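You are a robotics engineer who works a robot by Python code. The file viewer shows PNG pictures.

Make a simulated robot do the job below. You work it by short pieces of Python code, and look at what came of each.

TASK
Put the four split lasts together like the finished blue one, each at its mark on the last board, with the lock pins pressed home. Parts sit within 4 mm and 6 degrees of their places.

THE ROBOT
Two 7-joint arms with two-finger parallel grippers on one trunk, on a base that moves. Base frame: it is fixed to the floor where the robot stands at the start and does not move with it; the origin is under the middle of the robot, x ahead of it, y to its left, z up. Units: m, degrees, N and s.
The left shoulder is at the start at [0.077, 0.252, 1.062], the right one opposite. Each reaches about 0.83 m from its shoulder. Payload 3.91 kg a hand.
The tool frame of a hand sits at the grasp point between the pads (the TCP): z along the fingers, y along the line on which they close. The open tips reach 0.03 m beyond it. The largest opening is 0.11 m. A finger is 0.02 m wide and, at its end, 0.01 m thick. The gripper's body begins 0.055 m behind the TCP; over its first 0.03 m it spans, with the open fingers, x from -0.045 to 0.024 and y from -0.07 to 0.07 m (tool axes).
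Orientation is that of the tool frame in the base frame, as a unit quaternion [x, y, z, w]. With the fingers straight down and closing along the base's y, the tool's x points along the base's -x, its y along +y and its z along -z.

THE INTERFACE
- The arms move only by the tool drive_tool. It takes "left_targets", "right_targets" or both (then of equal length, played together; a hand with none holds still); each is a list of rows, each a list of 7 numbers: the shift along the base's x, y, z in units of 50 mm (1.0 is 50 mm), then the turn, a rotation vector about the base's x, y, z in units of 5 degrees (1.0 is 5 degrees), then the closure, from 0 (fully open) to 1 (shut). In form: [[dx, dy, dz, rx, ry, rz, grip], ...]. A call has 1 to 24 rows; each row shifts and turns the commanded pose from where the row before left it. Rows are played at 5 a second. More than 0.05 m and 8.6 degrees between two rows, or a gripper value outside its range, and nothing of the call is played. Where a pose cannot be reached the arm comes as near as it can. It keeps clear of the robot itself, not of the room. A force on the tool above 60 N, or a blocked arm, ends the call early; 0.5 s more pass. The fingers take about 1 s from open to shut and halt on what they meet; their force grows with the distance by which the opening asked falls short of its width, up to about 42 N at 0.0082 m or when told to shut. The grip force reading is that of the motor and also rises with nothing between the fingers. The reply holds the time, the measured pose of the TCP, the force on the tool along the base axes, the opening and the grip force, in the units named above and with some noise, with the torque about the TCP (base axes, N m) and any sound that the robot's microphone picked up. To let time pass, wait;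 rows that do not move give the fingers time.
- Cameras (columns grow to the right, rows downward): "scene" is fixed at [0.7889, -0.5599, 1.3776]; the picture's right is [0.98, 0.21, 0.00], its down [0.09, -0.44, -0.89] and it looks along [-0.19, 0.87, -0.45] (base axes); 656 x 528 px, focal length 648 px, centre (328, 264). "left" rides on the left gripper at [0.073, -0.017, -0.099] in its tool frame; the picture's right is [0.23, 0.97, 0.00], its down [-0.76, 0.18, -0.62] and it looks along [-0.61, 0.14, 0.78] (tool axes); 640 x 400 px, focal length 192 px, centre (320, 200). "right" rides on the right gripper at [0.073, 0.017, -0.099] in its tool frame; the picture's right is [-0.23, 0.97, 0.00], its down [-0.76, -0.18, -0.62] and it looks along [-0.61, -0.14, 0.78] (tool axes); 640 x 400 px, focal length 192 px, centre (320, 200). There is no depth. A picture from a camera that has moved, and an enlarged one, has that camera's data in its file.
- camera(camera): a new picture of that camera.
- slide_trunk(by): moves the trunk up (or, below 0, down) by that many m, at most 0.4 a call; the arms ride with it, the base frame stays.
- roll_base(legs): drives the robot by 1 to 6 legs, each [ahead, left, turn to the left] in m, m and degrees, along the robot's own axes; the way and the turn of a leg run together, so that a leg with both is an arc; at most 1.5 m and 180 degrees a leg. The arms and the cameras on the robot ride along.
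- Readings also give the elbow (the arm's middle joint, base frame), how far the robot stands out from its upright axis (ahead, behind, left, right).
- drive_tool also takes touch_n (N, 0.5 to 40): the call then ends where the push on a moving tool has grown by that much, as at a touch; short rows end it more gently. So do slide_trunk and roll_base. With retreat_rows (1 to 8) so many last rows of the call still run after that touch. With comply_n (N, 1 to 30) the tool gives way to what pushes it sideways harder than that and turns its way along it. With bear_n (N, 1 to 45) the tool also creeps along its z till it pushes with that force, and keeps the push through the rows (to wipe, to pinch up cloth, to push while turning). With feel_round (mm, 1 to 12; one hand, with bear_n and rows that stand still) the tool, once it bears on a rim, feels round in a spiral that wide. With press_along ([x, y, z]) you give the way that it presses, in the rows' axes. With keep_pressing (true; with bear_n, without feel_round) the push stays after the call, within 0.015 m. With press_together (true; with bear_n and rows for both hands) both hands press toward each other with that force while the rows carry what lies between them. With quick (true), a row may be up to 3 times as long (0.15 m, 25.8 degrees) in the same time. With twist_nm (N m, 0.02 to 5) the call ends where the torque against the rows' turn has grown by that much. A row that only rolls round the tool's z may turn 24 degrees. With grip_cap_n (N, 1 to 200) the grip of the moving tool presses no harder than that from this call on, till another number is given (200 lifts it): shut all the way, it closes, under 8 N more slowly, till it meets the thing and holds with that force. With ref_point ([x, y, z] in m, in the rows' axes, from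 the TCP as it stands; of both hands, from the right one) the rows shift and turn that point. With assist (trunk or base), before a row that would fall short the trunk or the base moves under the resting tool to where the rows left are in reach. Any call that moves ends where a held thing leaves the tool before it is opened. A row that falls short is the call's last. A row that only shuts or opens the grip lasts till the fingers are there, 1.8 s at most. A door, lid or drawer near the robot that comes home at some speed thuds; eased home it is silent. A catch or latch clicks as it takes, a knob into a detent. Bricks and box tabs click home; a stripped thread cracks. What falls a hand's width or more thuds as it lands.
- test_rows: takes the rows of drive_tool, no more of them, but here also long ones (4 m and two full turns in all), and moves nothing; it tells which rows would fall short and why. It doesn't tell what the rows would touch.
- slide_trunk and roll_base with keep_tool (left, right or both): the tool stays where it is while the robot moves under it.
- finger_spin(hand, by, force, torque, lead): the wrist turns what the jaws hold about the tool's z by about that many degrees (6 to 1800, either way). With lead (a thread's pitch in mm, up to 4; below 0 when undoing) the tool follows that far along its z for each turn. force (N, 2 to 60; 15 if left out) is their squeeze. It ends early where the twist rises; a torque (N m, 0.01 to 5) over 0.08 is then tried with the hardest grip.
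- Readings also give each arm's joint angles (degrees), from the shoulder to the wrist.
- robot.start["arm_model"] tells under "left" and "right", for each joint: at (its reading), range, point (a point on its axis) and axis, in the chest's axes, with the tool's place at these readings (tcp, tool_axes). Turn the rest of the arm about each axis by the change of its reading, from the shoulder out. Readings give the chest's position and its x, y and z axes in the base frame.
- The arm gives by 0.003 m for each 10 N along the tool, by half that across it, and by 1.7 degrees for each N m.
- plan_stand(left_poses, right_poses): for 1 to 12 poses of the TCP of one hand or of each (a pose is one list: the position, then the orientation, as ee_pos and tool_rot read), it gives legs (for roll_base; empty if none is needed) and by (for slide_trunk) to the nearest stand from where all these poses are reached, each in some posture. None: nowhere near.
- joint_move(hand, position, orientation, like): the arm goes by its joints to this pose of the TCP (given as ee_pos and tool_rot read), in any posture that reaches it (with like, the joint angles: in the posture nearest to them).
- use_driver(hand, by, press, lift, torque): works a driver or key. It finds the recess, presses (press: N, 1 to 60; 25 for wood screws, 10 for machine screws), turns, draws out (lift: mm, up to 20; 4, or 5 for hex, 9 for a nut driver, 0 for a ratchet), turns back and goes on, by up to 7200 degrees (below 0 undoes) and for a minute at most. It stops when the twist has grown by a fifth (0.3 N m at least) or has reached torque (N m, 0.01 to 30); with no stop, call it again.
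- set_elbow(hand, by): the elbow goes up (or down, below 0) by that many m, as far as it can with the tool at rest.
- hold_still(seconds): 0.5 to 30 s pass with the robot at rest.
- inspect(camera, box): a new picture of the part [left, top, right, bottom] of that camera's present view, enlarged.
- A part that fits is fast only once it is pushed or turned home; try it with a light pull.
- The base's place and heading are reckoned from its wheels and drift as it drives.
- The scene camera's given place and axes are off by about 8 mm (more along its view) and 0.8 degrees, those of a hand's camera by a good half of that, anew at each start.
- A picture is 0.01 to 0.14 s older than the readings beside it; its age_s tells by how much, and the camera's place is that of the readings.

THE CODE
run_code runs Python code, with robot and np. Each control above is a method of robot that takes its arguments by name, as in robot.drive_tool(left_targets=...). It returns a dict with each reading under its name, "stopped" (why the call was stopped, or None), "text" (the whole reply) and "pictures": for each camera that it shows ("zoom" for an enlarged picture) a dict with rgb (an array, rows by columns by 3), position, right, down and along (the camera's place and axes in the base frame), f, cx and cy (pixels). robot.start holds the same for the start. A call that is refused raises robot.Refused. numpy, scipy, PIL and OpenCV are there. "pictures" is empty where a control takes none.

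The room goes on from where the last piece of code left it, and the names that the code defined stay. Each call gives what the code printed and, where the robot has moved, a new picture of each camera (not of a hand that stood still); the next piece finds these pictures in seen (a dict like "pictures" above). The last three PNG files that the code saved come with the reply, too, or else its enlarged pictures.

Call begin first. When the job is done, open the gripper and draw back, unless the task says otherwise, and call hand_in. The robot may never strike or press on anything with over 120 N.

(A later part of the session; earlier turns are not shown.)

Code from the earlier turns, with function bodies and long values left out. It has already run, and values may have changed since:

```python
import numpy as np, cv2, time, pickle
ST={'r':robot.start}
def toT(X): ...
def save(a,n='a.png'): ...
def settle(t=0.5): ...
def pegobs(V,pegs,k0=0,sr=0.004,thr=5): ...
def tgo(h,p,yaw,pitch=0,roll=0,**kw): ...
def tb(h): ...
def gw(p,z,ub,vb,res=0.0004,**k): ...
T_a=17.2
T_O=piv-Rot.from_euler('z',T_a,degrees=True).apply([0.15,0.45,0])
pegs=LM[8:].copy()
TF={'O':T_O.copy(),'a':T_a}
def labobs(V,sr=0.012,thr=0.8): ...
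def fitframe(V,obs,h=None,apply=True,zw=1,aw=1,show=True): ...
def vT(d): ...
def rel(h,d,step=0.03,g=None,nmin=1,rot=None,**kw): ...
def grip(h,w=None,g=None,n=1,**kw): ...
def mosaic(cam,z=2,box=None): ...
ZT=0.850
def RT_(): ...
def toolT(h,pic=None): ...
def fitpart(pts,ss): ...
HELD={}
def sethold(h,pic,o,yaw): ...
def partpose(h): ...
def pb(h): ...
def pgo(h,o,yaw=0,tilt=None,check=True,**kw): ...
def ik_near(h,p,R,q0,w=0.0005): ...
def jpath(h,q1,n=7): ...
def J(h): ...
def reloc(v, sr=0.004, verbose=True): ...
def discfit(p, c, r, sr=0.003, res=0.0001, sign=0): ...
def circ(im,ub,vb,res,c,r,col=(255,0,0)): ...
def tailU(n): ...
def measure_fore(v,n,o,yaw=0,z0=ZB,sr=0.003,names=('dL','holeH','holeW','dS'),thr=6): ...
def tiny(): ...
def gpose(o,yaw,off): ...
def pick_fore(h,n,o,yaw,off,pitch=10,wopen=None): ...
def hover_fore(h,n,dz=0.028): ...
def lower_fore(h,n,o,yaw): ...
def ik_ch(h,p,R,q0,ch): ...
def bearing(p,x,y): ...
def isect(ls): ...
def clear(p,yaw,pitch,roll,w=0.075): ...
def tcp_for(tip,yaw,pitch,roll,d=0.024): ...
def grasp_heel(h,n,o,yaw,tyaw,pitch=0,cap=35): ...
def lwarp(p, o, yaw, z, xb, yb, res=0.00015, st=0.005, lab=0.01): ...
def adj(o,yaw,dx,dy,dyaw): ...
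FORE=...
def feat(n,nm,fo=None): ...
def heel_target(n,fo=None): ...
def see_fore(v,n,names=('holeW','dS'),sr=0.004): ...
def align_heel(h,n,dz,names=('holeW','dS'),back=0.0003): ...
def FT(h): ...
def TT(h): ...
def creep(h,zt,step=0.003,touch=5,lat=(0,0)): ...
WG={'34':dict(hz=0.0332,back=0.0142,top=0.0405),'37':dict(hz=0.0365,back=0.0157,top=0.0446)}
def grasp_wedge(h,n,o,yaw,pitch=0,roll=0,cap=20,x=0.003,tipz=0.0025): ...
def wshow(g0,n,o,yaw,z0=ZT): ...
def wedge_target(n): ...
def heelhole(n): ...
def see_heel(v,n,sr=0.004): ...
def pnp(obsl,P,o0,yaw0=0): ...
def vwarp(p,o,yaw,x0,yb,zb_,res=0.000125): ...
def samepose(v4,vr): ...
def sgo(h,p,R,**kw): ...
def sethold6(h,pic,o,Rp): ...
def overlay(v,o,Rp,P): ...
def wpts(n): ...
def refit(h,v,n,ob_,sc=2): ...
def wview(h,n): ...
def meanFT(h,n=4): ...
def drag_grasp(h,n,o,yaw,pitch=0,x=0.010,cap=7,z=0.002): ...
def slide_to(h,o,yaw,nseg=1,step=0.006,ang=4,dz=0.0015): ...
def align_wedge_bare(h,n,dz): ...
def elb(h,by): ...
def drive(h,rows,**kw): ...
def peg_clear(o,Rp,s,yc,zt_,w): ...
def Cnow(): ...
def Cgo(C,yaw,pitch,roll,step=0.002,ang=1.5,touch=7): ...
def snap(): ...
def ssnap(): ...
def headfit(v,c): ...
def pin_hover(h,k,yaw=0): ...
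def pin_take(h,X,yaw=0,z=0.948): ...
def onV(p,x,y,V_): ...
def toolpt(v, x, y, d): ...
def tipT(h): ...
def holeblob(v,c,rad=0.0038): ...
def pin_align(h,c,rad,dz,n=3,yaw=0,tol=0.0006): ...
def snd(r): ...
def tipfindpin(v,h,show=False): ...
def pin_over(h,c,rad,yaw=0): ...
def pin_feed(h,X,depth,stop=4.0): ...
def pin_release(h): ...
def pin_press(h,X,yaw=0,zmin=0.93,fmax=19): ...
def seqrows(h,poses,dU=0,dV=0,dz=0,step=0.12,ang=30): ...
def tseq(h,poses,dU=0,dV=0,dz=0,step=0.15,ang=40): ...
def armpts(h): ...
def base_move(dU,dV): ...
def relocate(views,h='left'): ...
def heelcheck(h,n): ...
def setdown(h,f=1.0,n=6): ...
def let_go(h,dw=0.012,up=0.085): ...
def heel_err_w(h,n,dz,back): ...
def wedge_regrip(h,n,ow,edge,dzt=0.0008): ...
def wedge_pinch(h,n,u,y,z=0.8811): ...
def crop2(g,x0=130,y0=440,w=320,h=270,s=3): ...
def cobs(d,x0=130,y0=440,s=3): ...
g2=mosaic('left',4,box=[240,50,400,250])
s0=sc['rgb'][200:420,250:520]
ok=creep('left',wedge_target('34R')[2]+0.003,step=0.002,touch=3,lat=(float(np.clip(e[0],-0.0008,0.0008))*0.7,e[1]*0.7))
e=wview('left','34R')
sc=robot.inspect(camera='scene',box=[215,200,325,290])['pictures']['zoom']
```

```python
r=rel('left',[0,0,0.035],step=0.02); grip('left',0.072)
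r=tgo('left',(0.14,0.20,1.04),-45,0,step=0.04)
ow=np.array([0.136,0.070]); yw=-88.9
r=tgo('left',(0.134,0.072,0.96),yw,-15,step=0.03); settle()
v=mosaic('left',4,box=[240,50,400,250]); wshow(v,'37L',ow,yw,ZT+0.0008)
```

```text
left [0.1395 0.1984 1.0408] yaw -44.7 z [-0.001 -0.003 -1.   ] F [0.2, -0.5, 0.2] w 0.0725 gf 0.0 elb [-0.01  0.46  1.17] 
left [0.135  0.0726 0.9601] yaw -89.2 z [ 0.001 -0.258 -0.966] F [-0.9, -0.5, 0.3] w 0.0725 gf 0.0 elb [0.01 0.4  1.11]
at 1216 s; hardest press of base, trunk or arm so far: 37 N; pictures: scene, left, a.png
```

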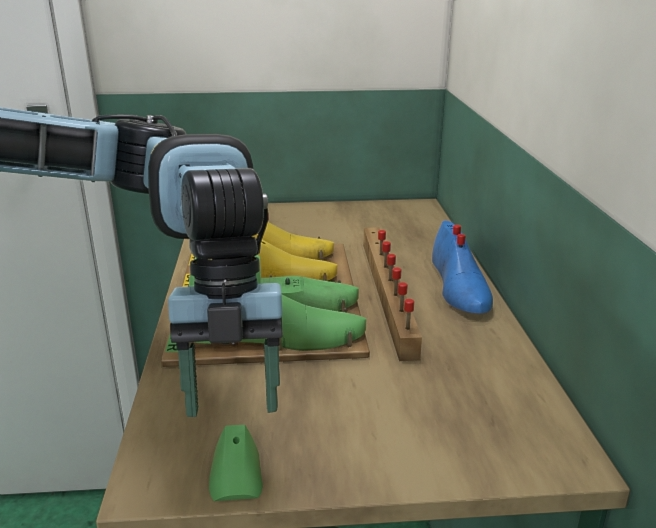

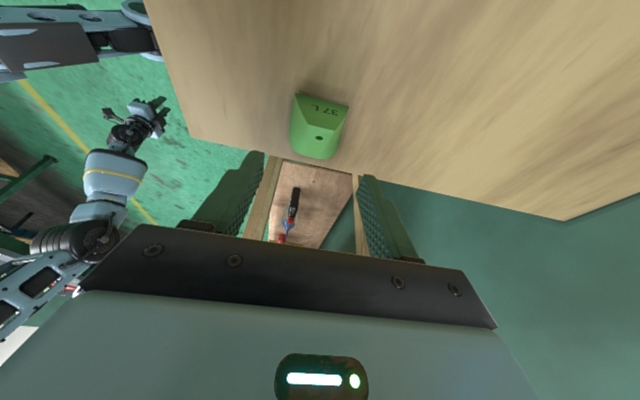

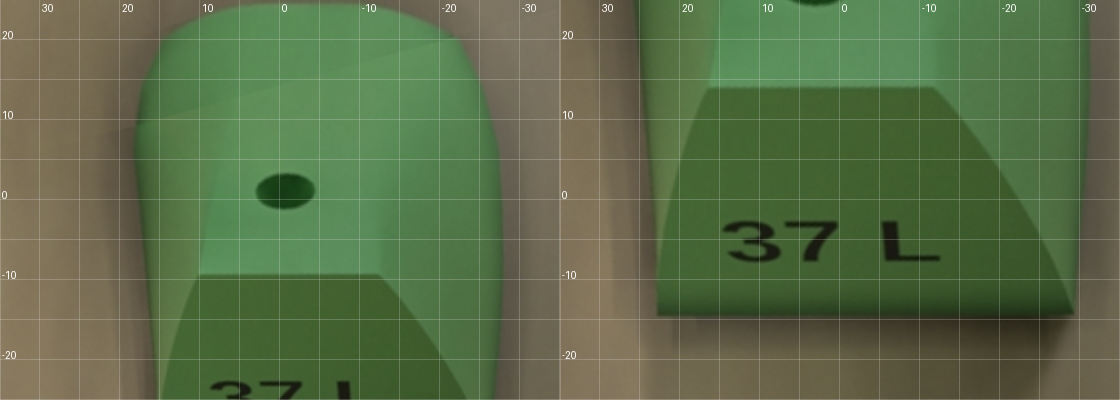

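```python
ow,yw=adj(ow,yw,0.0011,-0.00065,0.1)
g0=drag_grasp('left','37L',ow,yw,pitch=-15,z=0.003)
if g0 is not None:
    ims=[g0['rgb']]
    for o_,y_,ns in [((0.12,0.115),-80,1),((0.085,0.145),-45,1),((0.050,0.160),0,1),((0.018,0.160),0,1)]:
        ok=slide_to('left',o_,y_,ns,dz=0.0012)
        v=mosaic('left',4,box=[240,50,400,250]); ims.append(v['rgb']); print(toT(ST['r']['left_elbow']).round(2))
        if not ok: break
    save(np.hstack([cv2.resize(i[150:700],(256,220)) for i in ims]),'b.png')
    o,Rp=partpose('left'); print(o)
    save(np.hstack([gw(v,z,[-0.02,0.04],[0.115,0.195],0.000125) for z in (ZT+0.0008,ZT+0.038)]),'a.png')
```

```text
left [0.1319 0.0665 0.9274] yaw -88.6 z [ 0.013 -0.253 -0.967] F [0.4, -0.3, 0.4] w 0.0725 gf 0.0 elb [0.01 0.4  1.1 ] 
left [0.1325 0.0672 0.8873] yaw -88.6 z [ 0.012 -0.253 -0.967] F [0.7, 0.1, -0.4] w 0.0517 gf 7.0 elb [0.   0.4  1.08] 
tcp in part [ 0.0017 -0.0033  0.0377]
part [0.1215 0.1157 0.8512] ypr [-79.79  -0.09   0.01] F [-0.6, 1.0, 0.0] w 0.0517
[-0.02  0.44  1.08]
part [0.0842 0.1447 0.8518] ypr [-45.23  -0.27  -0.  ] F [0.0, 0.4, 0.6] w 0.0517
[-0.04  0.47  1.07]
part [0.05   0.1591 0.8505] ypr [ 0.13  0.58 -0.35] F [0.7, -0.3, 0.1] w 0.0517
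[-0.05  0.46  1.04]
part [0.0185 0.1617 0.8517] ypr [0.02 0.02 0.27] F [-0.1, 0.8, -0.2] w 0.0517
[-0.05  0.46  1.03]
[0.0177 0.1617 0.8518]
at 1233 s; hardest press of base, trunk or arm so far: 37 N; pictures: scene, left, b.png, a.png
```

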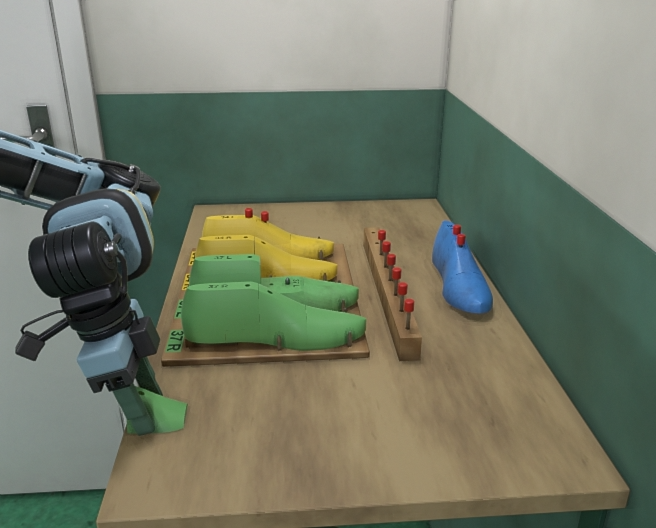

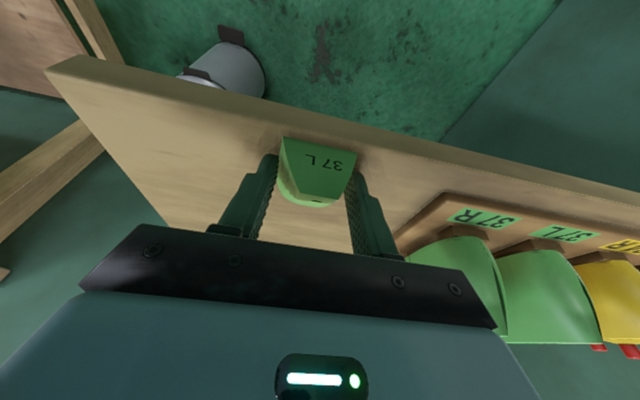

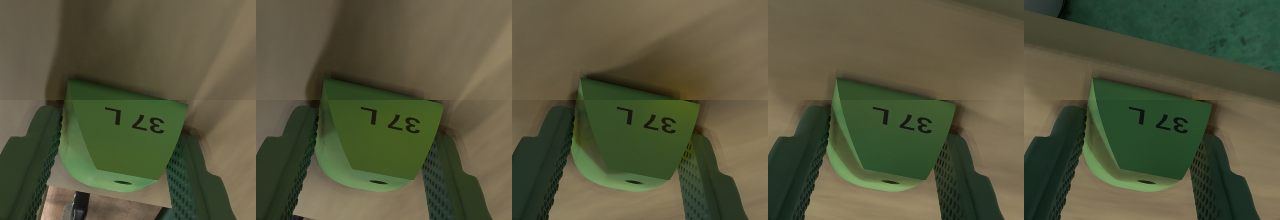

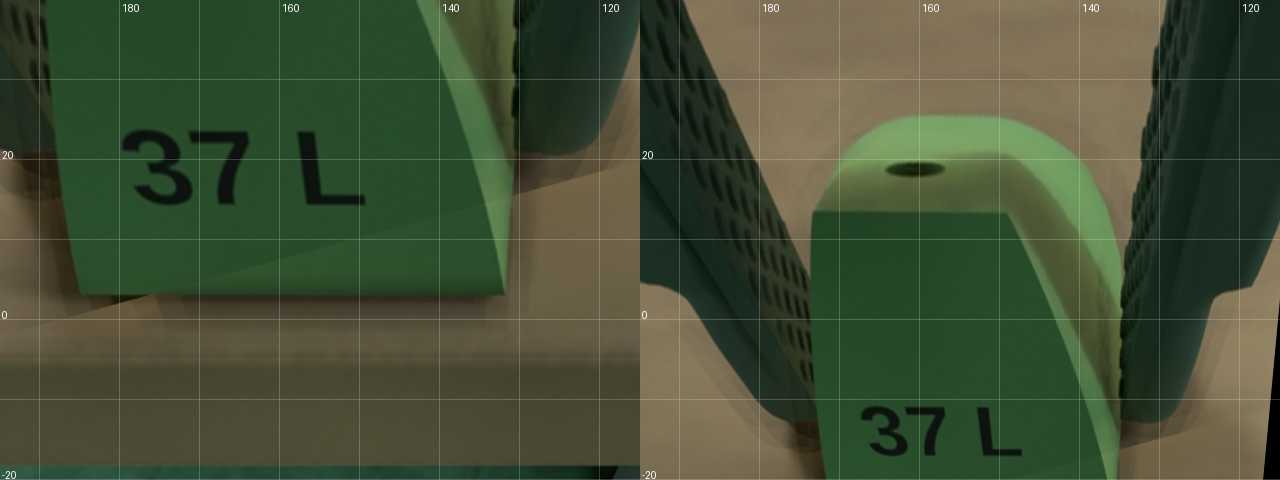

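```python
ok=slide_to('left',(-0.0048,0.161),0,1,step=0.003,dz=0.0012); settle()
v=mosaic('left',4,box=[240,50,400,250]); o=partpose('left')[0]; print(o)
save(gw(v,ZT+0.0008,[-0.03,0.02],[0.11,0.21],0.000125),'c.png')
if ok and o[0]>-0.0068:
    v=wedge_regrip('left','37L',(o[0],o[1]-0.0005),-0.006)
    sc=robot.inspect(camera='scene',box=[70,360,190,456])['pictures']['zoom']; save(sc['rgb'],'b.png')
```

```text
part [-0.0042  0.1606  0.8505] ypr [0.02 0.   0.27] F [-0.2, -0.9, 0.2] w 0.0517
[-0.0049  0.1606  0.8504]
left [-0.0188  0.1567  0.8946] yaw -0.2 z [-0.003 -0.008 -1.   ] F [-0.2, -0.4, 0.2] w 0.0729 gf 0.0 elb [-0.04  0.47  1.04]
at 1240 s; hardest press of base, trunk or arm so far: 37 N; pictures: scene, left, c.png, a.png, b.png
```

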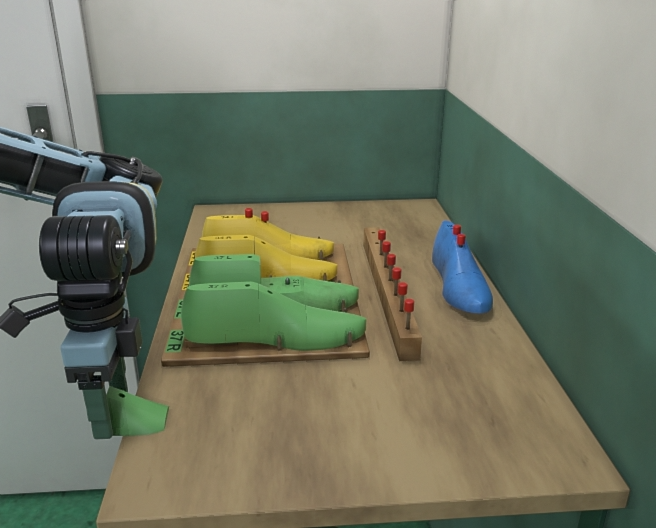

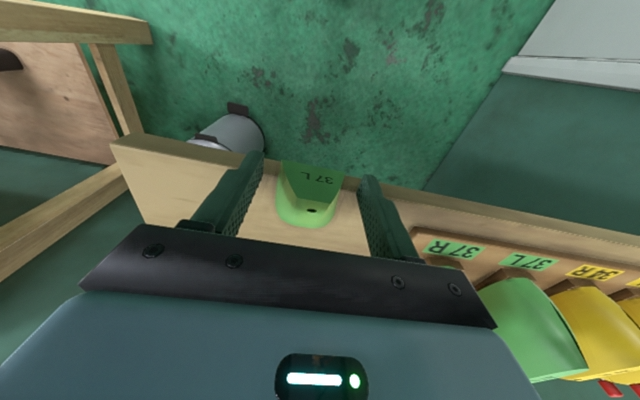

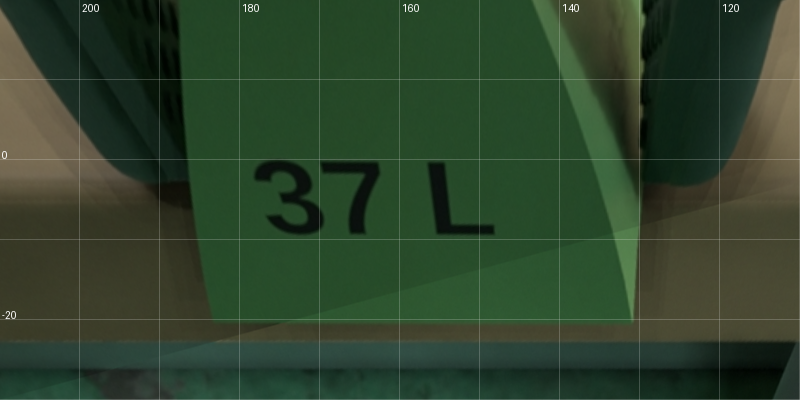

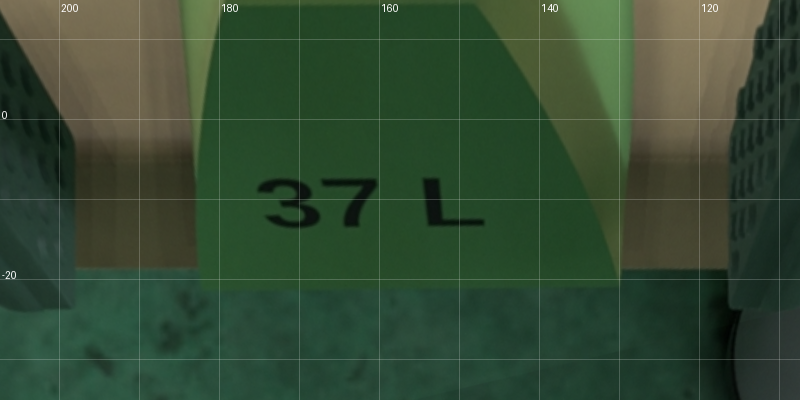

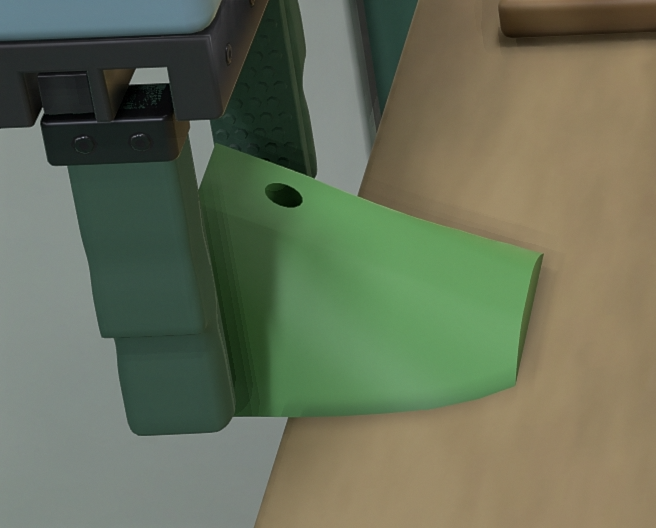

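```python
g0=wedge_pinch('left','37L',-0.0172,0.1561)
if g0 is not None:
    sethold('left',g0,[-0.0056,0.1589,ZT+0.0008],0)
    r=rel('left',[-0.001,0,0.008],step=0.002,touch_n=6); settle(); tb('left')
    g1=mosaic('left',4,box=[240,50,400,250])
    dd=np.abs(g0['rgb'][500:700,220:380].astype(int)-g1['rgb'][500:700,220:380]).mean(); print('diff',dd)
    sc=robot.inspect(camera='scene',box=[70,360,190,456])['pictures']['zoom']; save(sc['rgb'],'b.png')
    save(np.hstack([g0['rgb'][350:750],g1['rgb'][350:750]]),'c.png')
```

```text
left [-0.0172  0.1563  0.8805] yaw 0.3 z [-0.  0. -1.] F [-0.5, -0.2, 0.4] w 0.0729 gf 0.1 elb [-0.05  0.46  1.04] 
left [-0.0174  0.1562  0.8805] yaw 0.3 z [-0.     0.001 -1.   ] F [0.1, 0.1, 0.0] w 0.0522 gf 20.4 elb [-0.05  0.46  1.04] 
tcp in part [-0.0116 -0.0022  0.0297]
left [-0.0178  0.1565  0.8891] yaw 0.3 z [-0. -0. -1.] F [1.4, 0.2, -1.0] w 0.0522 gf 20.5 elb [-0.05  0.46  1.04] 
diff 1.94634375
at 1248 s; hardest press of base, trunk or arm so far: 37 N; pictures: scene, left, b.png, c.png
```

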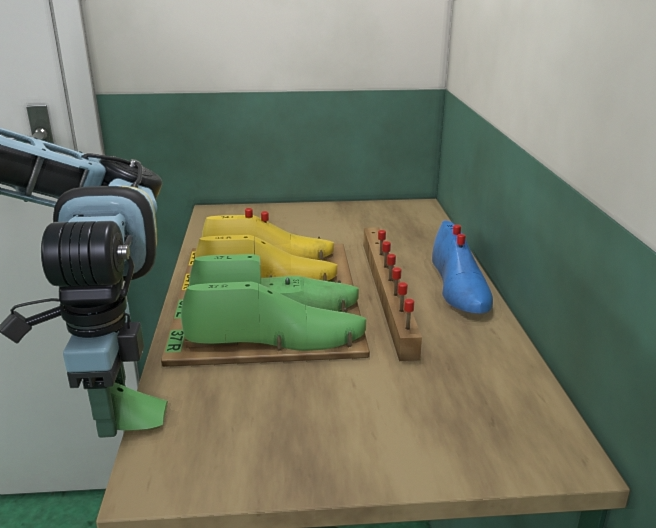

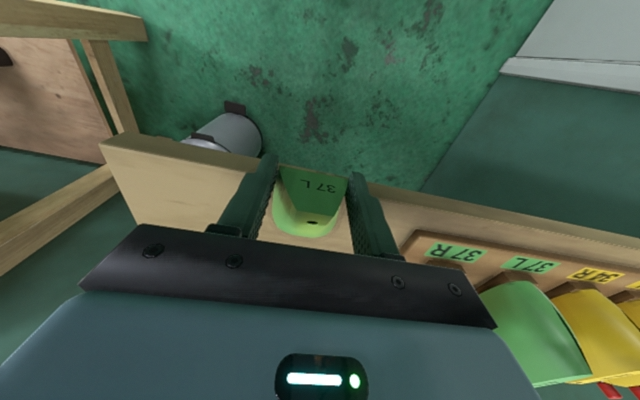

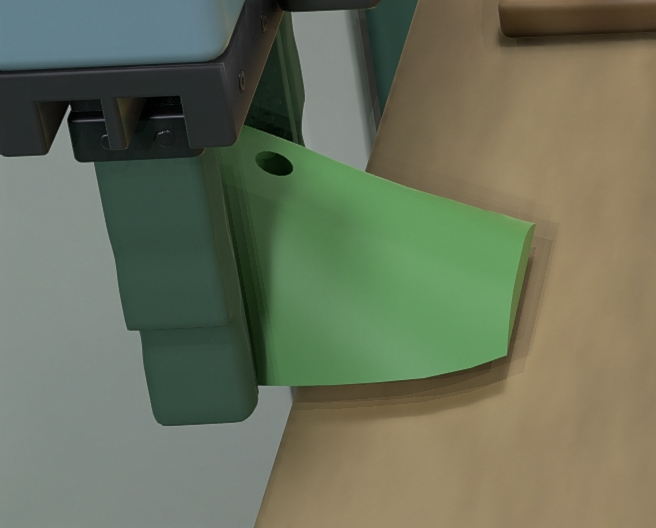

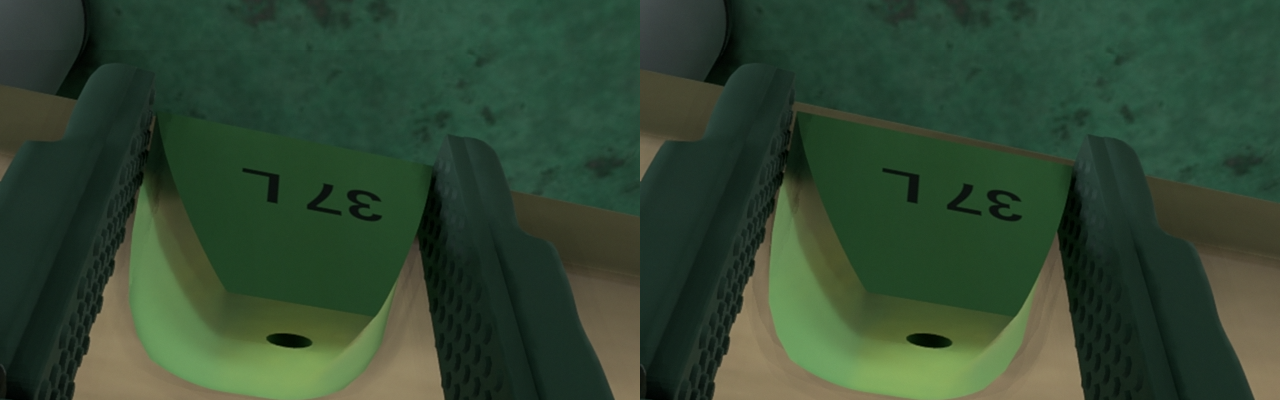

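```python
r=rel('left',[0.0,0,0.014],step=0.005); r=rel('left',[0.06,0,0.0],step=0.01); settle(); tb('left')
g1=mosaic('left',4,box=[240,50,400,250]); save(crop2(g1),'a.png')
```

```text
left [0.0423 0.1561 0.9029] yaw 0.2 z [ 0. -0. -1.] F [-0.4, -0.2, -1.1] w 0.0522 gf 20.2 elb [-0.03  0.45  1.05]
at 1251 s; hardest press of base, trunk or arm so far: 37 N; pictures: scene, left, a.png
```

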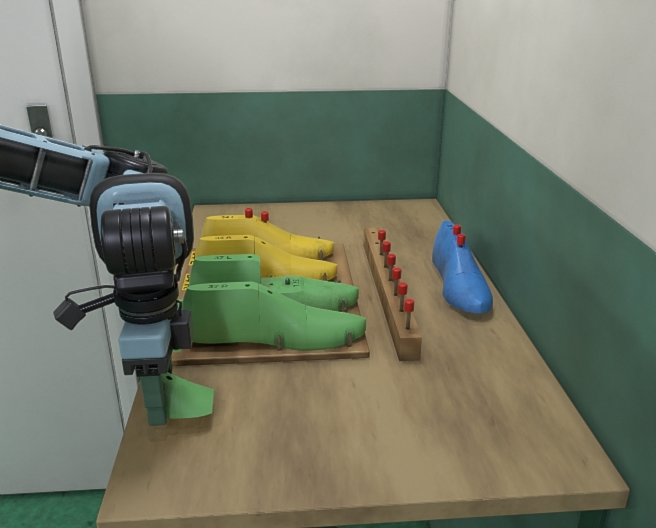

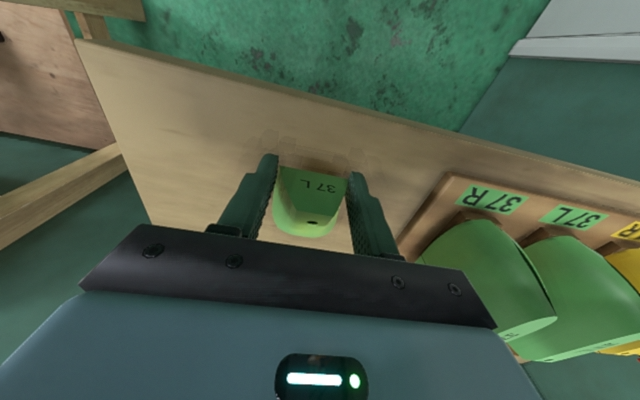

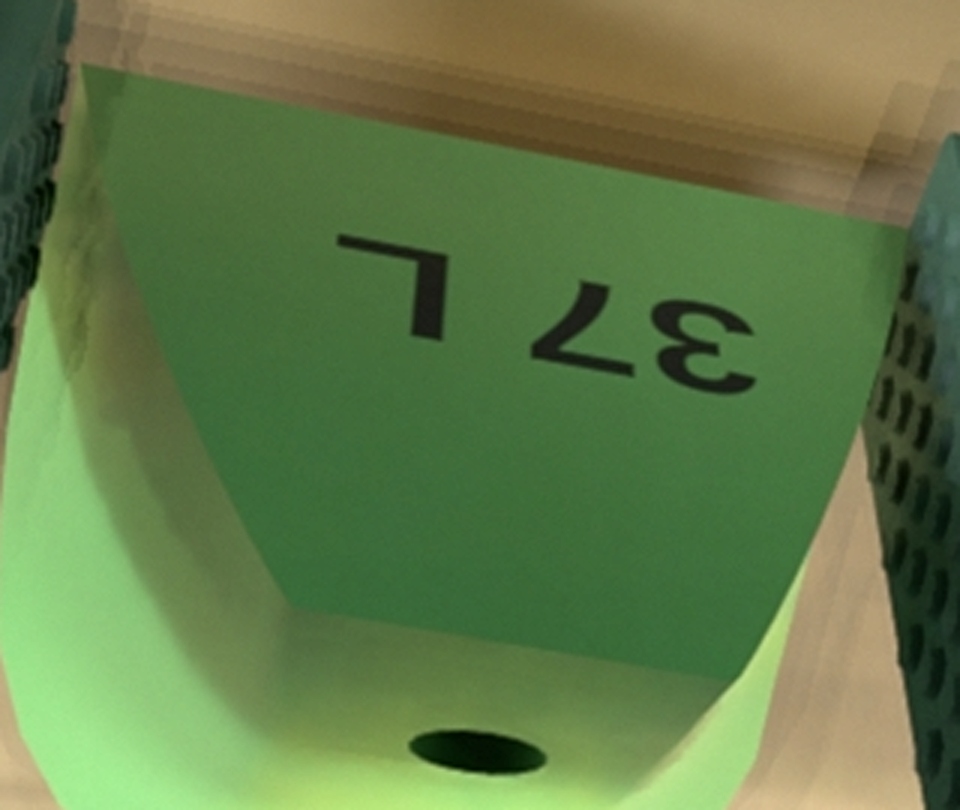

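```python
refit('left',g1,'37L',cobs(dict(br=(82,64),bl=(909,229),tr=(289,605),tl=(733,682),hole=(478,752))),sc=1)
HELD['leftpic']=g1; pb('left')
r=rel('left',[0.02,0,0.14],step=0.015); tb('left')
tg=wedge_target('37L'); print(tg)
r=pgo('left',[tg[0]+0.008,tg[1],1.01],FORE['37L'][1],step=0.02); tb('left')
r=pgo('left',tg+[0.008,0,0.06],FORE['37L'][1],step=0.008,touch_n=4); settle(); tb('left'); print(J('left'))
g2=mosaic('left',4,box=[240,50,400,250]); save(np.hstack([g1['rgb'][300:],g2['rgb'][300:]]),'b.png')
e=wview('left','37L')
r=rel('left',[e[0]+0.005,e[1],e[2]+0.048],step=0.002,touch_n=3); settle()
e=wview('left','37L')
r=rel('left',[e[0]+0.004,e[1],e[2]+0.021],step=0.002,touch_n=3); settle(); print(FT('left'))
e=wview('left','37L')
r=rel('left',[e[0]+0.001,e[1],e[2]+0.021],step=0.001,touch_n=3); settle(); print(FT('left'))
e=wview('left','37L')
sc=robot.inspect(camera='scene',box=[225,225,335,315])['pictures']['zoom']; save(sc['rgb'],'c.png')
```

```text
change mm [-0.1018  0.427  -1.5071] deg [ 0.7757 -0.3088  0.4641] res px [-0.3 -0.4  0.3 -0.  -0.6 -0.2  0.8 -0.4 -0.3  1.4]
tcp in part [-0.0114 -0.0023  0.0313] [-0.4781  0.3187 -0.3893]
part [0.0537 0.1588 0.8719] ypr [ 0.68 -0.34  0.4 ] F [-0.4, -0.2, -1.1] w 0.0522
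left [0.0615 0.1571 1.043 ] yaw 0.2 z [-0.     0.001 -1.   ] F [-0.3, -0.4, -0.8] w 0.0522 gf 20.5 elb [-0.    0.45  1.18] 
[0.1736 0.4116 0.8997]
part [0.1808 0.4121 1.0104] ypr [ 0.19 -0.22  0.29] F [-0.5, -0.2, -0.3] w 0.0522
left [0.1693 0.4096 1.0416] yaw -0.3 z [-0.002 -0.002 -1.   ] F [-0.5, -0.2, -0.3] w 0.0522 gf 20.8 elb [-0.09  0.57  1.18] 
part [0.1815 0.4105 0.9599] ypr [ 0.19  0.22 -0.08] F [-0.3, -0.3, -0.1] w 0.0522
left [0.1702 0.4081 0.9913] yaw -0.3 z [-0.009 -0.008 -1.   ] F [0.2, -0.3, 0.4] w 0.0522 gf 20.4 elb [-0.09  0.57  1.16] 
[101.9, 57.7, -78.3, 93.8, 85.9, -94.2, 35.4]
   heel hole [-0.6 -1.3  0. ] 8.5 0.0038
err [ -8.2  -0.7 -60.3] [ 0.21  0.23 -0.01] 0.0522
   heel hole [-0.1 -0.7  0. ] 8.3 0.0038
err [ -5.2   0.1 -47.5] [ 0.24  0.22 -0.01] 0.0522
[ 0.2 -0.1  0. ]
   heel hole [ 0.8 -1.   0. ] 8.4 0.0038
err [ -3.7  -1.5 -21.8] [0.2  0.28 0.  ] 0.0522
[ 0.5  0.2 -1. ]
   heel hole [ 0.4 -1.   0. ] 8.8 0.0038
err [ -1.1   0.6 -20.5] [ 0.22  0.22 -0.03] 0.0522
at 1268 s; hardest press of base, trunk or arm so far: 37 N; pictures: scene, left, b.png, a.png, c.png
```

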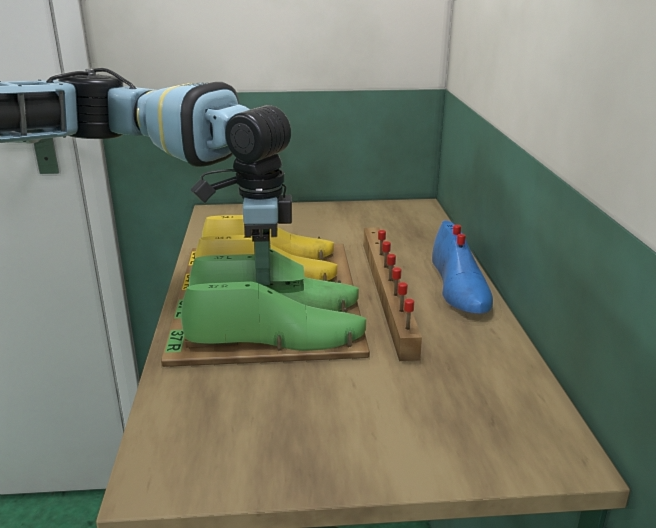

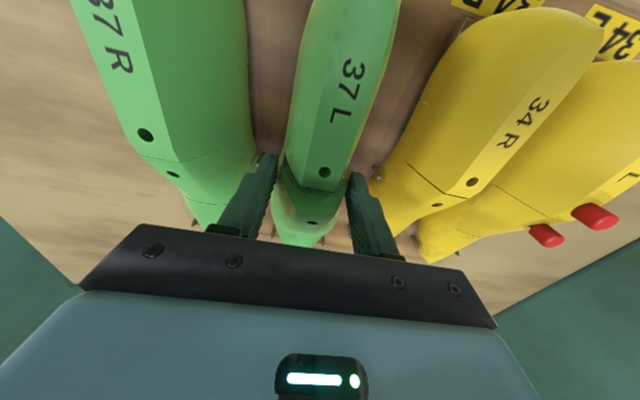

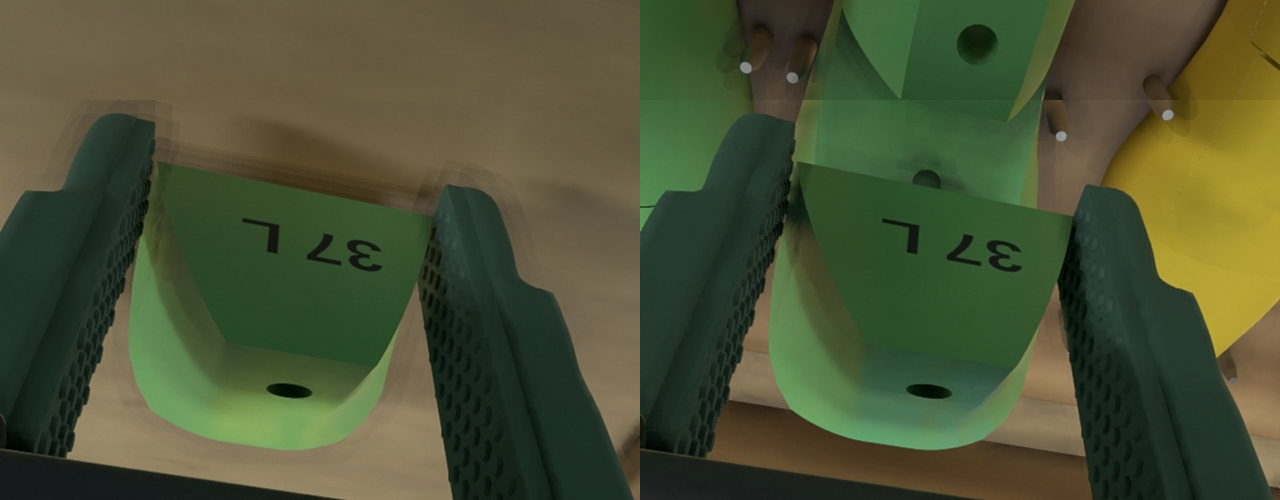

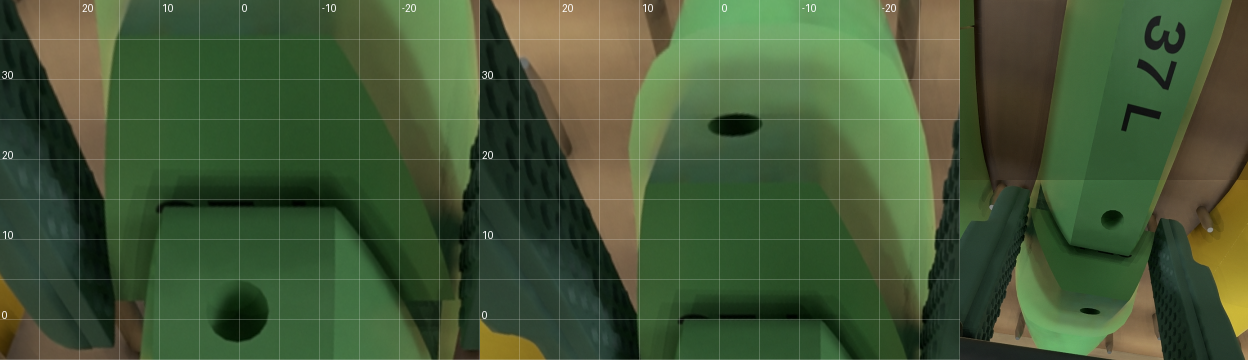

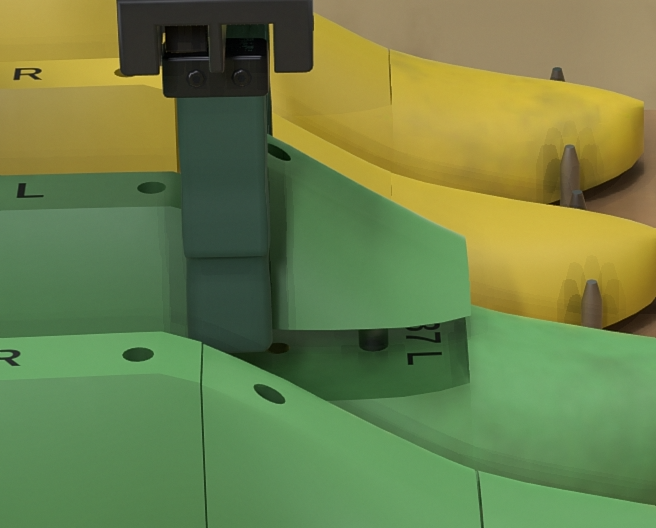

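```python
r=rel('left',[-0.0011,0.0008,-0.002],step=0.0008,touch_n=3); settle(); print(FT('left'))
e=wview('left','37L')
sc=robot.inspect(camera='scene',box=[225,225,335,315])['pictures']['zoom']; s0=sc['rgb'][200:420,250:520]
ok=creep('left',wedge_target('37L')[2]+0.0035,step=0.002,touch=3,lat=(float(np.clip(e[0],-0.0008,0.0008))*0.7,e[1]*0.7)); print(ok)
e=wview('left','37L')
sc=robot.inspect(camera='scene',box=[225,225,335,315])['pictures']['zoom']; save(cv2.resize(np.hstack([s0,sc['rgb'][200:420,250:520]]),None,fx=2,fy=2,interpolation=cv2.INTER_CUBIC),'c.png')
```

```text
[-0.8  1.  -0.4]
   heel hole [ 0. -1.  0.] 8.3 0.0038
err [ -0.2  -0.1 -18.5] [0.2  0.25 0.02] 0.0522
   [174.  410.6 915.8] F [-1.  -0.3 -1.1] T [ 0.03  0.01 -0.02]
   [174.8 410.7 913.6] F [ 0.4 -0.  -1. ] T [ 0.    0.01 -0.02]
   [174.4 410.7 911.9] F [-0.3 -0.1 -0.9] T [-0.03  0.03  0.  ]
   [174.6 411.3 910.1] F [-0.3 -0.  -0.4] T [0.   0.01 0.03]
   [174.9 411.1 909.3] F [ 0.3 -0.4 -0.9] T [-0.01  0.02 -0.01]
   [174.7 411.2 906.2] F [ 0.3 -1.3  0.1] T [ 0.03 -0.03  0.  ]
   [174.8 411.1 903.7] F [-0.6 -0.3 -1. ] T [ 0.04  0.05 -0.02]
   [174.8 410.9 903.7] F [-0.3  0.3 -1. ] T [-0.    0.02  0.01]
   [174.2 411.4 901.9] F [ 0.1  0.8 -1.1] T [0.02 0.04 0.02]
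True
   heel hole [ 0.1 -0.4  0. ] 8.7 0.0038
err [-0.1 -0.4 -2.8] [0.21 0.23 0.03] 0.0522
at 1276 s; hardest press of base, trunk or arm so far: 37 N; pictures: scene, left, a.png, c.png
```

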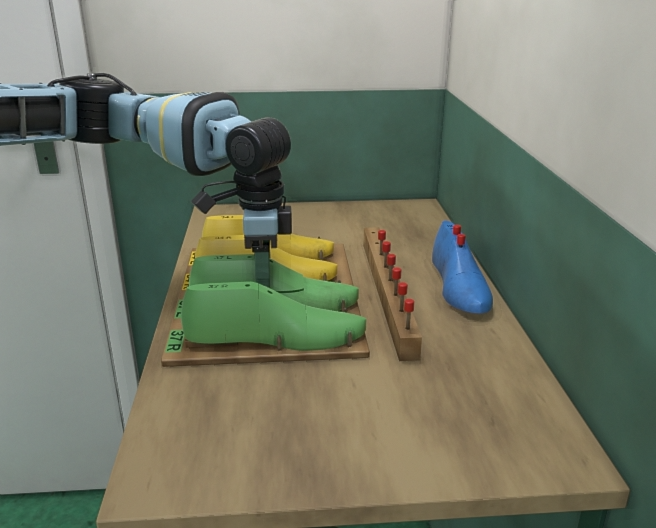

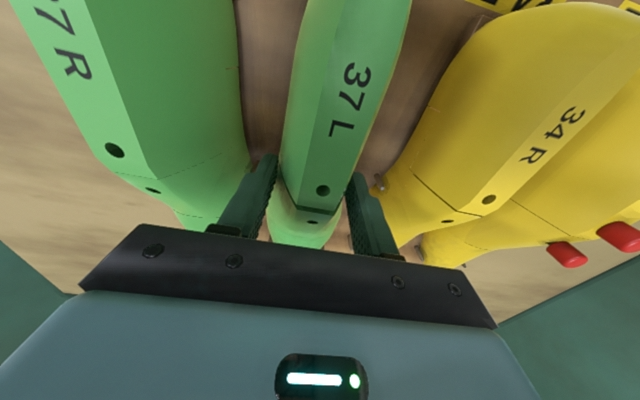

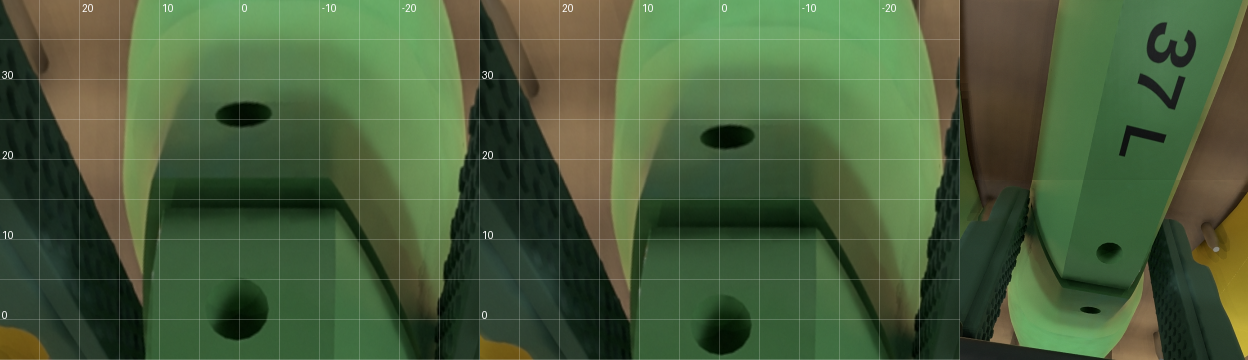

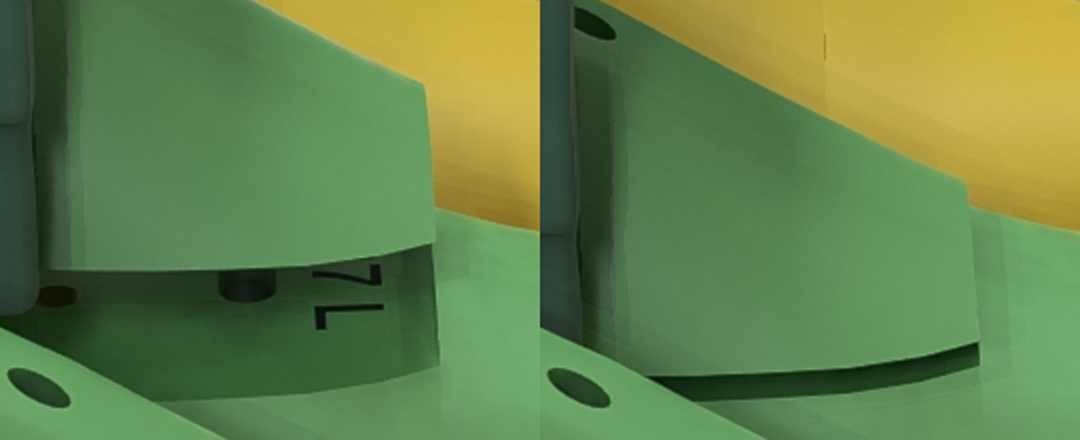

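```python
for i in range(2):
    r=rel('left',[0,-0.0001,-0.0007],step=0.0008); settle(); print((partpose('left')[0]*1000).round(1),FT('left'))
    if FT('left')[2]>0.7 or abs(FT('left')[1])>2: break
r=let_go('left',dw=0.012,up=0.075); settle()
sc=robot.inspect(camera='scene',box=[225,225,335,315])['pictures']['zoom']; save(sc['rgb'],'c.png')
save(mosaic('left',4,box=[240,50,400,250])['rgb'][200:700],'a.png')
for dU,dV in [(0.12,0),(0.12,0.05),(0.10,0.05),(0.12,0.10)]:
    print(dU,dV,tseq('left',[((0.365,0.534,1.0),0,0,0),((0.365,0.534,0.948),0,0,0),((0.365,0.534,1.09),0,0,0),((0.133,0.506,1.09),0,0,0),((0.133,0.506,0.985),0,0,0),((0.133,0.506,1.05),0,0,0),((0.365,0.284,0.948),0,0,0),((0.365,0.284,1.095),0,0,0),((0.142,0.317,1.095),0,0,0),((0.142,0.317,0.99),0,0,0)],dU,dV))
```

```text
[174.2 411.  901.8] [ 0.6 -0.6 -0.6]
[174.2 411.3 901. ] [ 0.3 -0.2  0.2]
  open [ 0.1 -0.2 -0.2]
0.12 0 ([2, 3, 4, 6, 7, 8, 11, 12, 14, 15], 'every row is in reach')
0.12 0.05 ([1, 2, 3, 5, 6, 7, 10, 11, 13, 14], 'every row is in reach')
0.1 0.05 ([1, 2, 3, 5, 6, 7, 10, 11, 13, 14], 'every row is in reach')
0.12 0.1 ([1, 2, 3, 5, 6, 7, 10, 11, 13, 14], 'every row is in reach')
at 1284 s; hardest press of base, trunk or arm so far: 37 N; pictures: scene, left, c.png, a.png
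```

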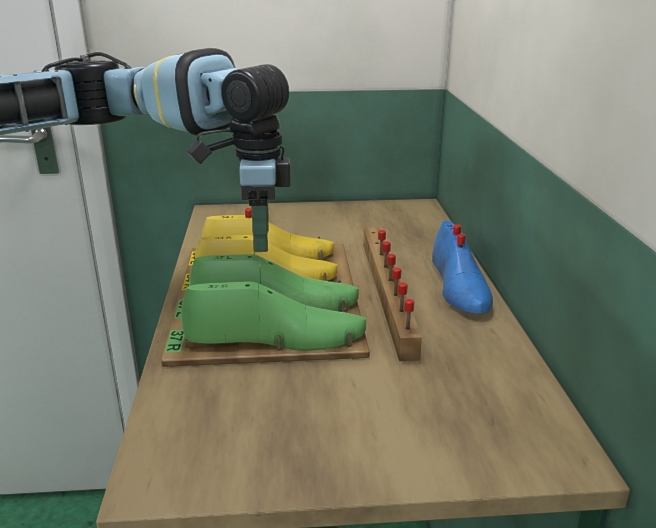

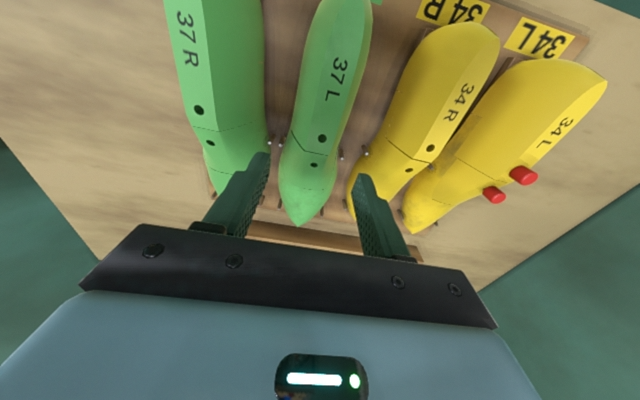

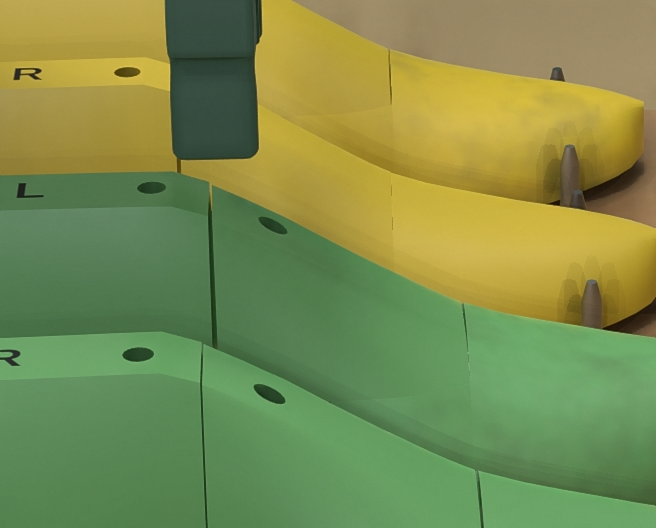

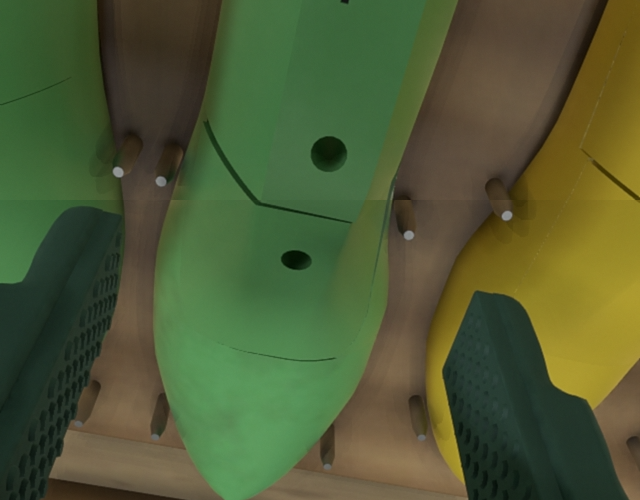

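```python
r=tgo('left',(0.10,0.40,1.06),0,0,step=0.03); grip('left',0.08)
base_move(0.12,0.03); tb('left')
VN=[]
for q,yaw,pit in [((0.24,0.36,1.02),0,5),((0.15,0.37,1.04),0,12),((0.15,0.48,1.04),0,12),((0.25,0.48,1.02),0,5)]:
    r=tgo('left',q,yaw,pit,step=0.04,touch_n=8)
    if r is not None: settle(); VN.append(mosaic('left',2))
for v in VN: v['T']=None
fitframe(VN,labobs(VN,0.006)+pegobs(VN,pegs,8,0.004,8),show=False)
fitframe(VN,labobs(VN,0.004)+pegobs(VN,pegs,8,0.003,8))
for v in VN: v['T']=TF
print(T_O,T_a); save(VN[3]['rgb'],'a.png')
def wedgehole(n): return feat(n,'holeW')+[0,0,WG[n[:2]]['hz']]
for n in ('34R','37L','37R'): print(n,heelhole(n),wedgehole(n))
```

```text
left [0.1007 0.3993 1.0598] yaw -0.3 z [-0.001 -0.002 -1.   ] F [0.1, -0.3, 0.8] w 0.0639 gf 0.0 elb [-0.13  0.59  1.19] 
origin [-0.227  0.08   0.003] 16.2 None [] ['stands out: [0.499, 0.28, 0.617, 0.467]']
left [0.2219 0.4283 1.0591] yaw -0.3 z [ 0.    -0.002 -1.   ] F [1.6, -0.4, -0.5] w 0.0798 gf 0.0 elb [-0.01  0.62  1.19] 
left [0.2391 0.3592 1.0198] yaw 0.3 z [-0.086 -0.005 -0.996] F [1.5, 0.8, -0.1] w 0.0798 gf 0.1 elb [0.04 0.58 1.17] 
left [0.1517 0.3709 1.0403] yaw -0.2 z [-0.207  0.007 -0.978] F [-0.1, -0.8, -0.5] w 0.0798 gf 0.1 elb [0.   0.61 1.18] 
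left [0.15   0.4801 1.0399] yaw -0.1 z [-0.208 -0.003 -0.978] F [0.6, -0.2, -0.2] w 0.0798 gf 0.1 elb [-0.07  0.65  1.18] 
left [0.2488 0.4799 1.0185] yaw 0.1 z [-0.089 -0.004 -0.996] F [0.4, 0.5, -0.5] w 0.0798 gf 0.0 elb [-0.01  0.62  1.17] 
n 38 frame mm [-0.1913 -0.2855  0.0911] deg -0.09 rms 0.89 med 0.38
n 37 frame mm [-0.0145 -0.0342 -0.0337] deg 0.02 rms 0.66 med 0.41
0 6 [0.0009 0.9709] [0.2981 0.4978]
1 11 [-0.0488 -0.7528] [0.2835 0.2965]
2 10 [-0.034  -0.4179] [0.3638 0.3512]
3 10 [0.1164 0.9944] [0.258  0.4368]
[ 0.4578 -0.1427 -0.0027] 16.44535116249995
34R [0.1326 0.5063 0.9395] [0.1608 0.5062 0.9297]
37L [0.1426 0.4115 0.947 ] [0.1736 0.4116 0.9362]
37R [0.1417 0.3168 0.947 ] [0.1727 0.3168 0.9362]
at 1307 s; hardest press of base, trunk or arm so far: 37 N; pictures: scene, right, left, a.png
```

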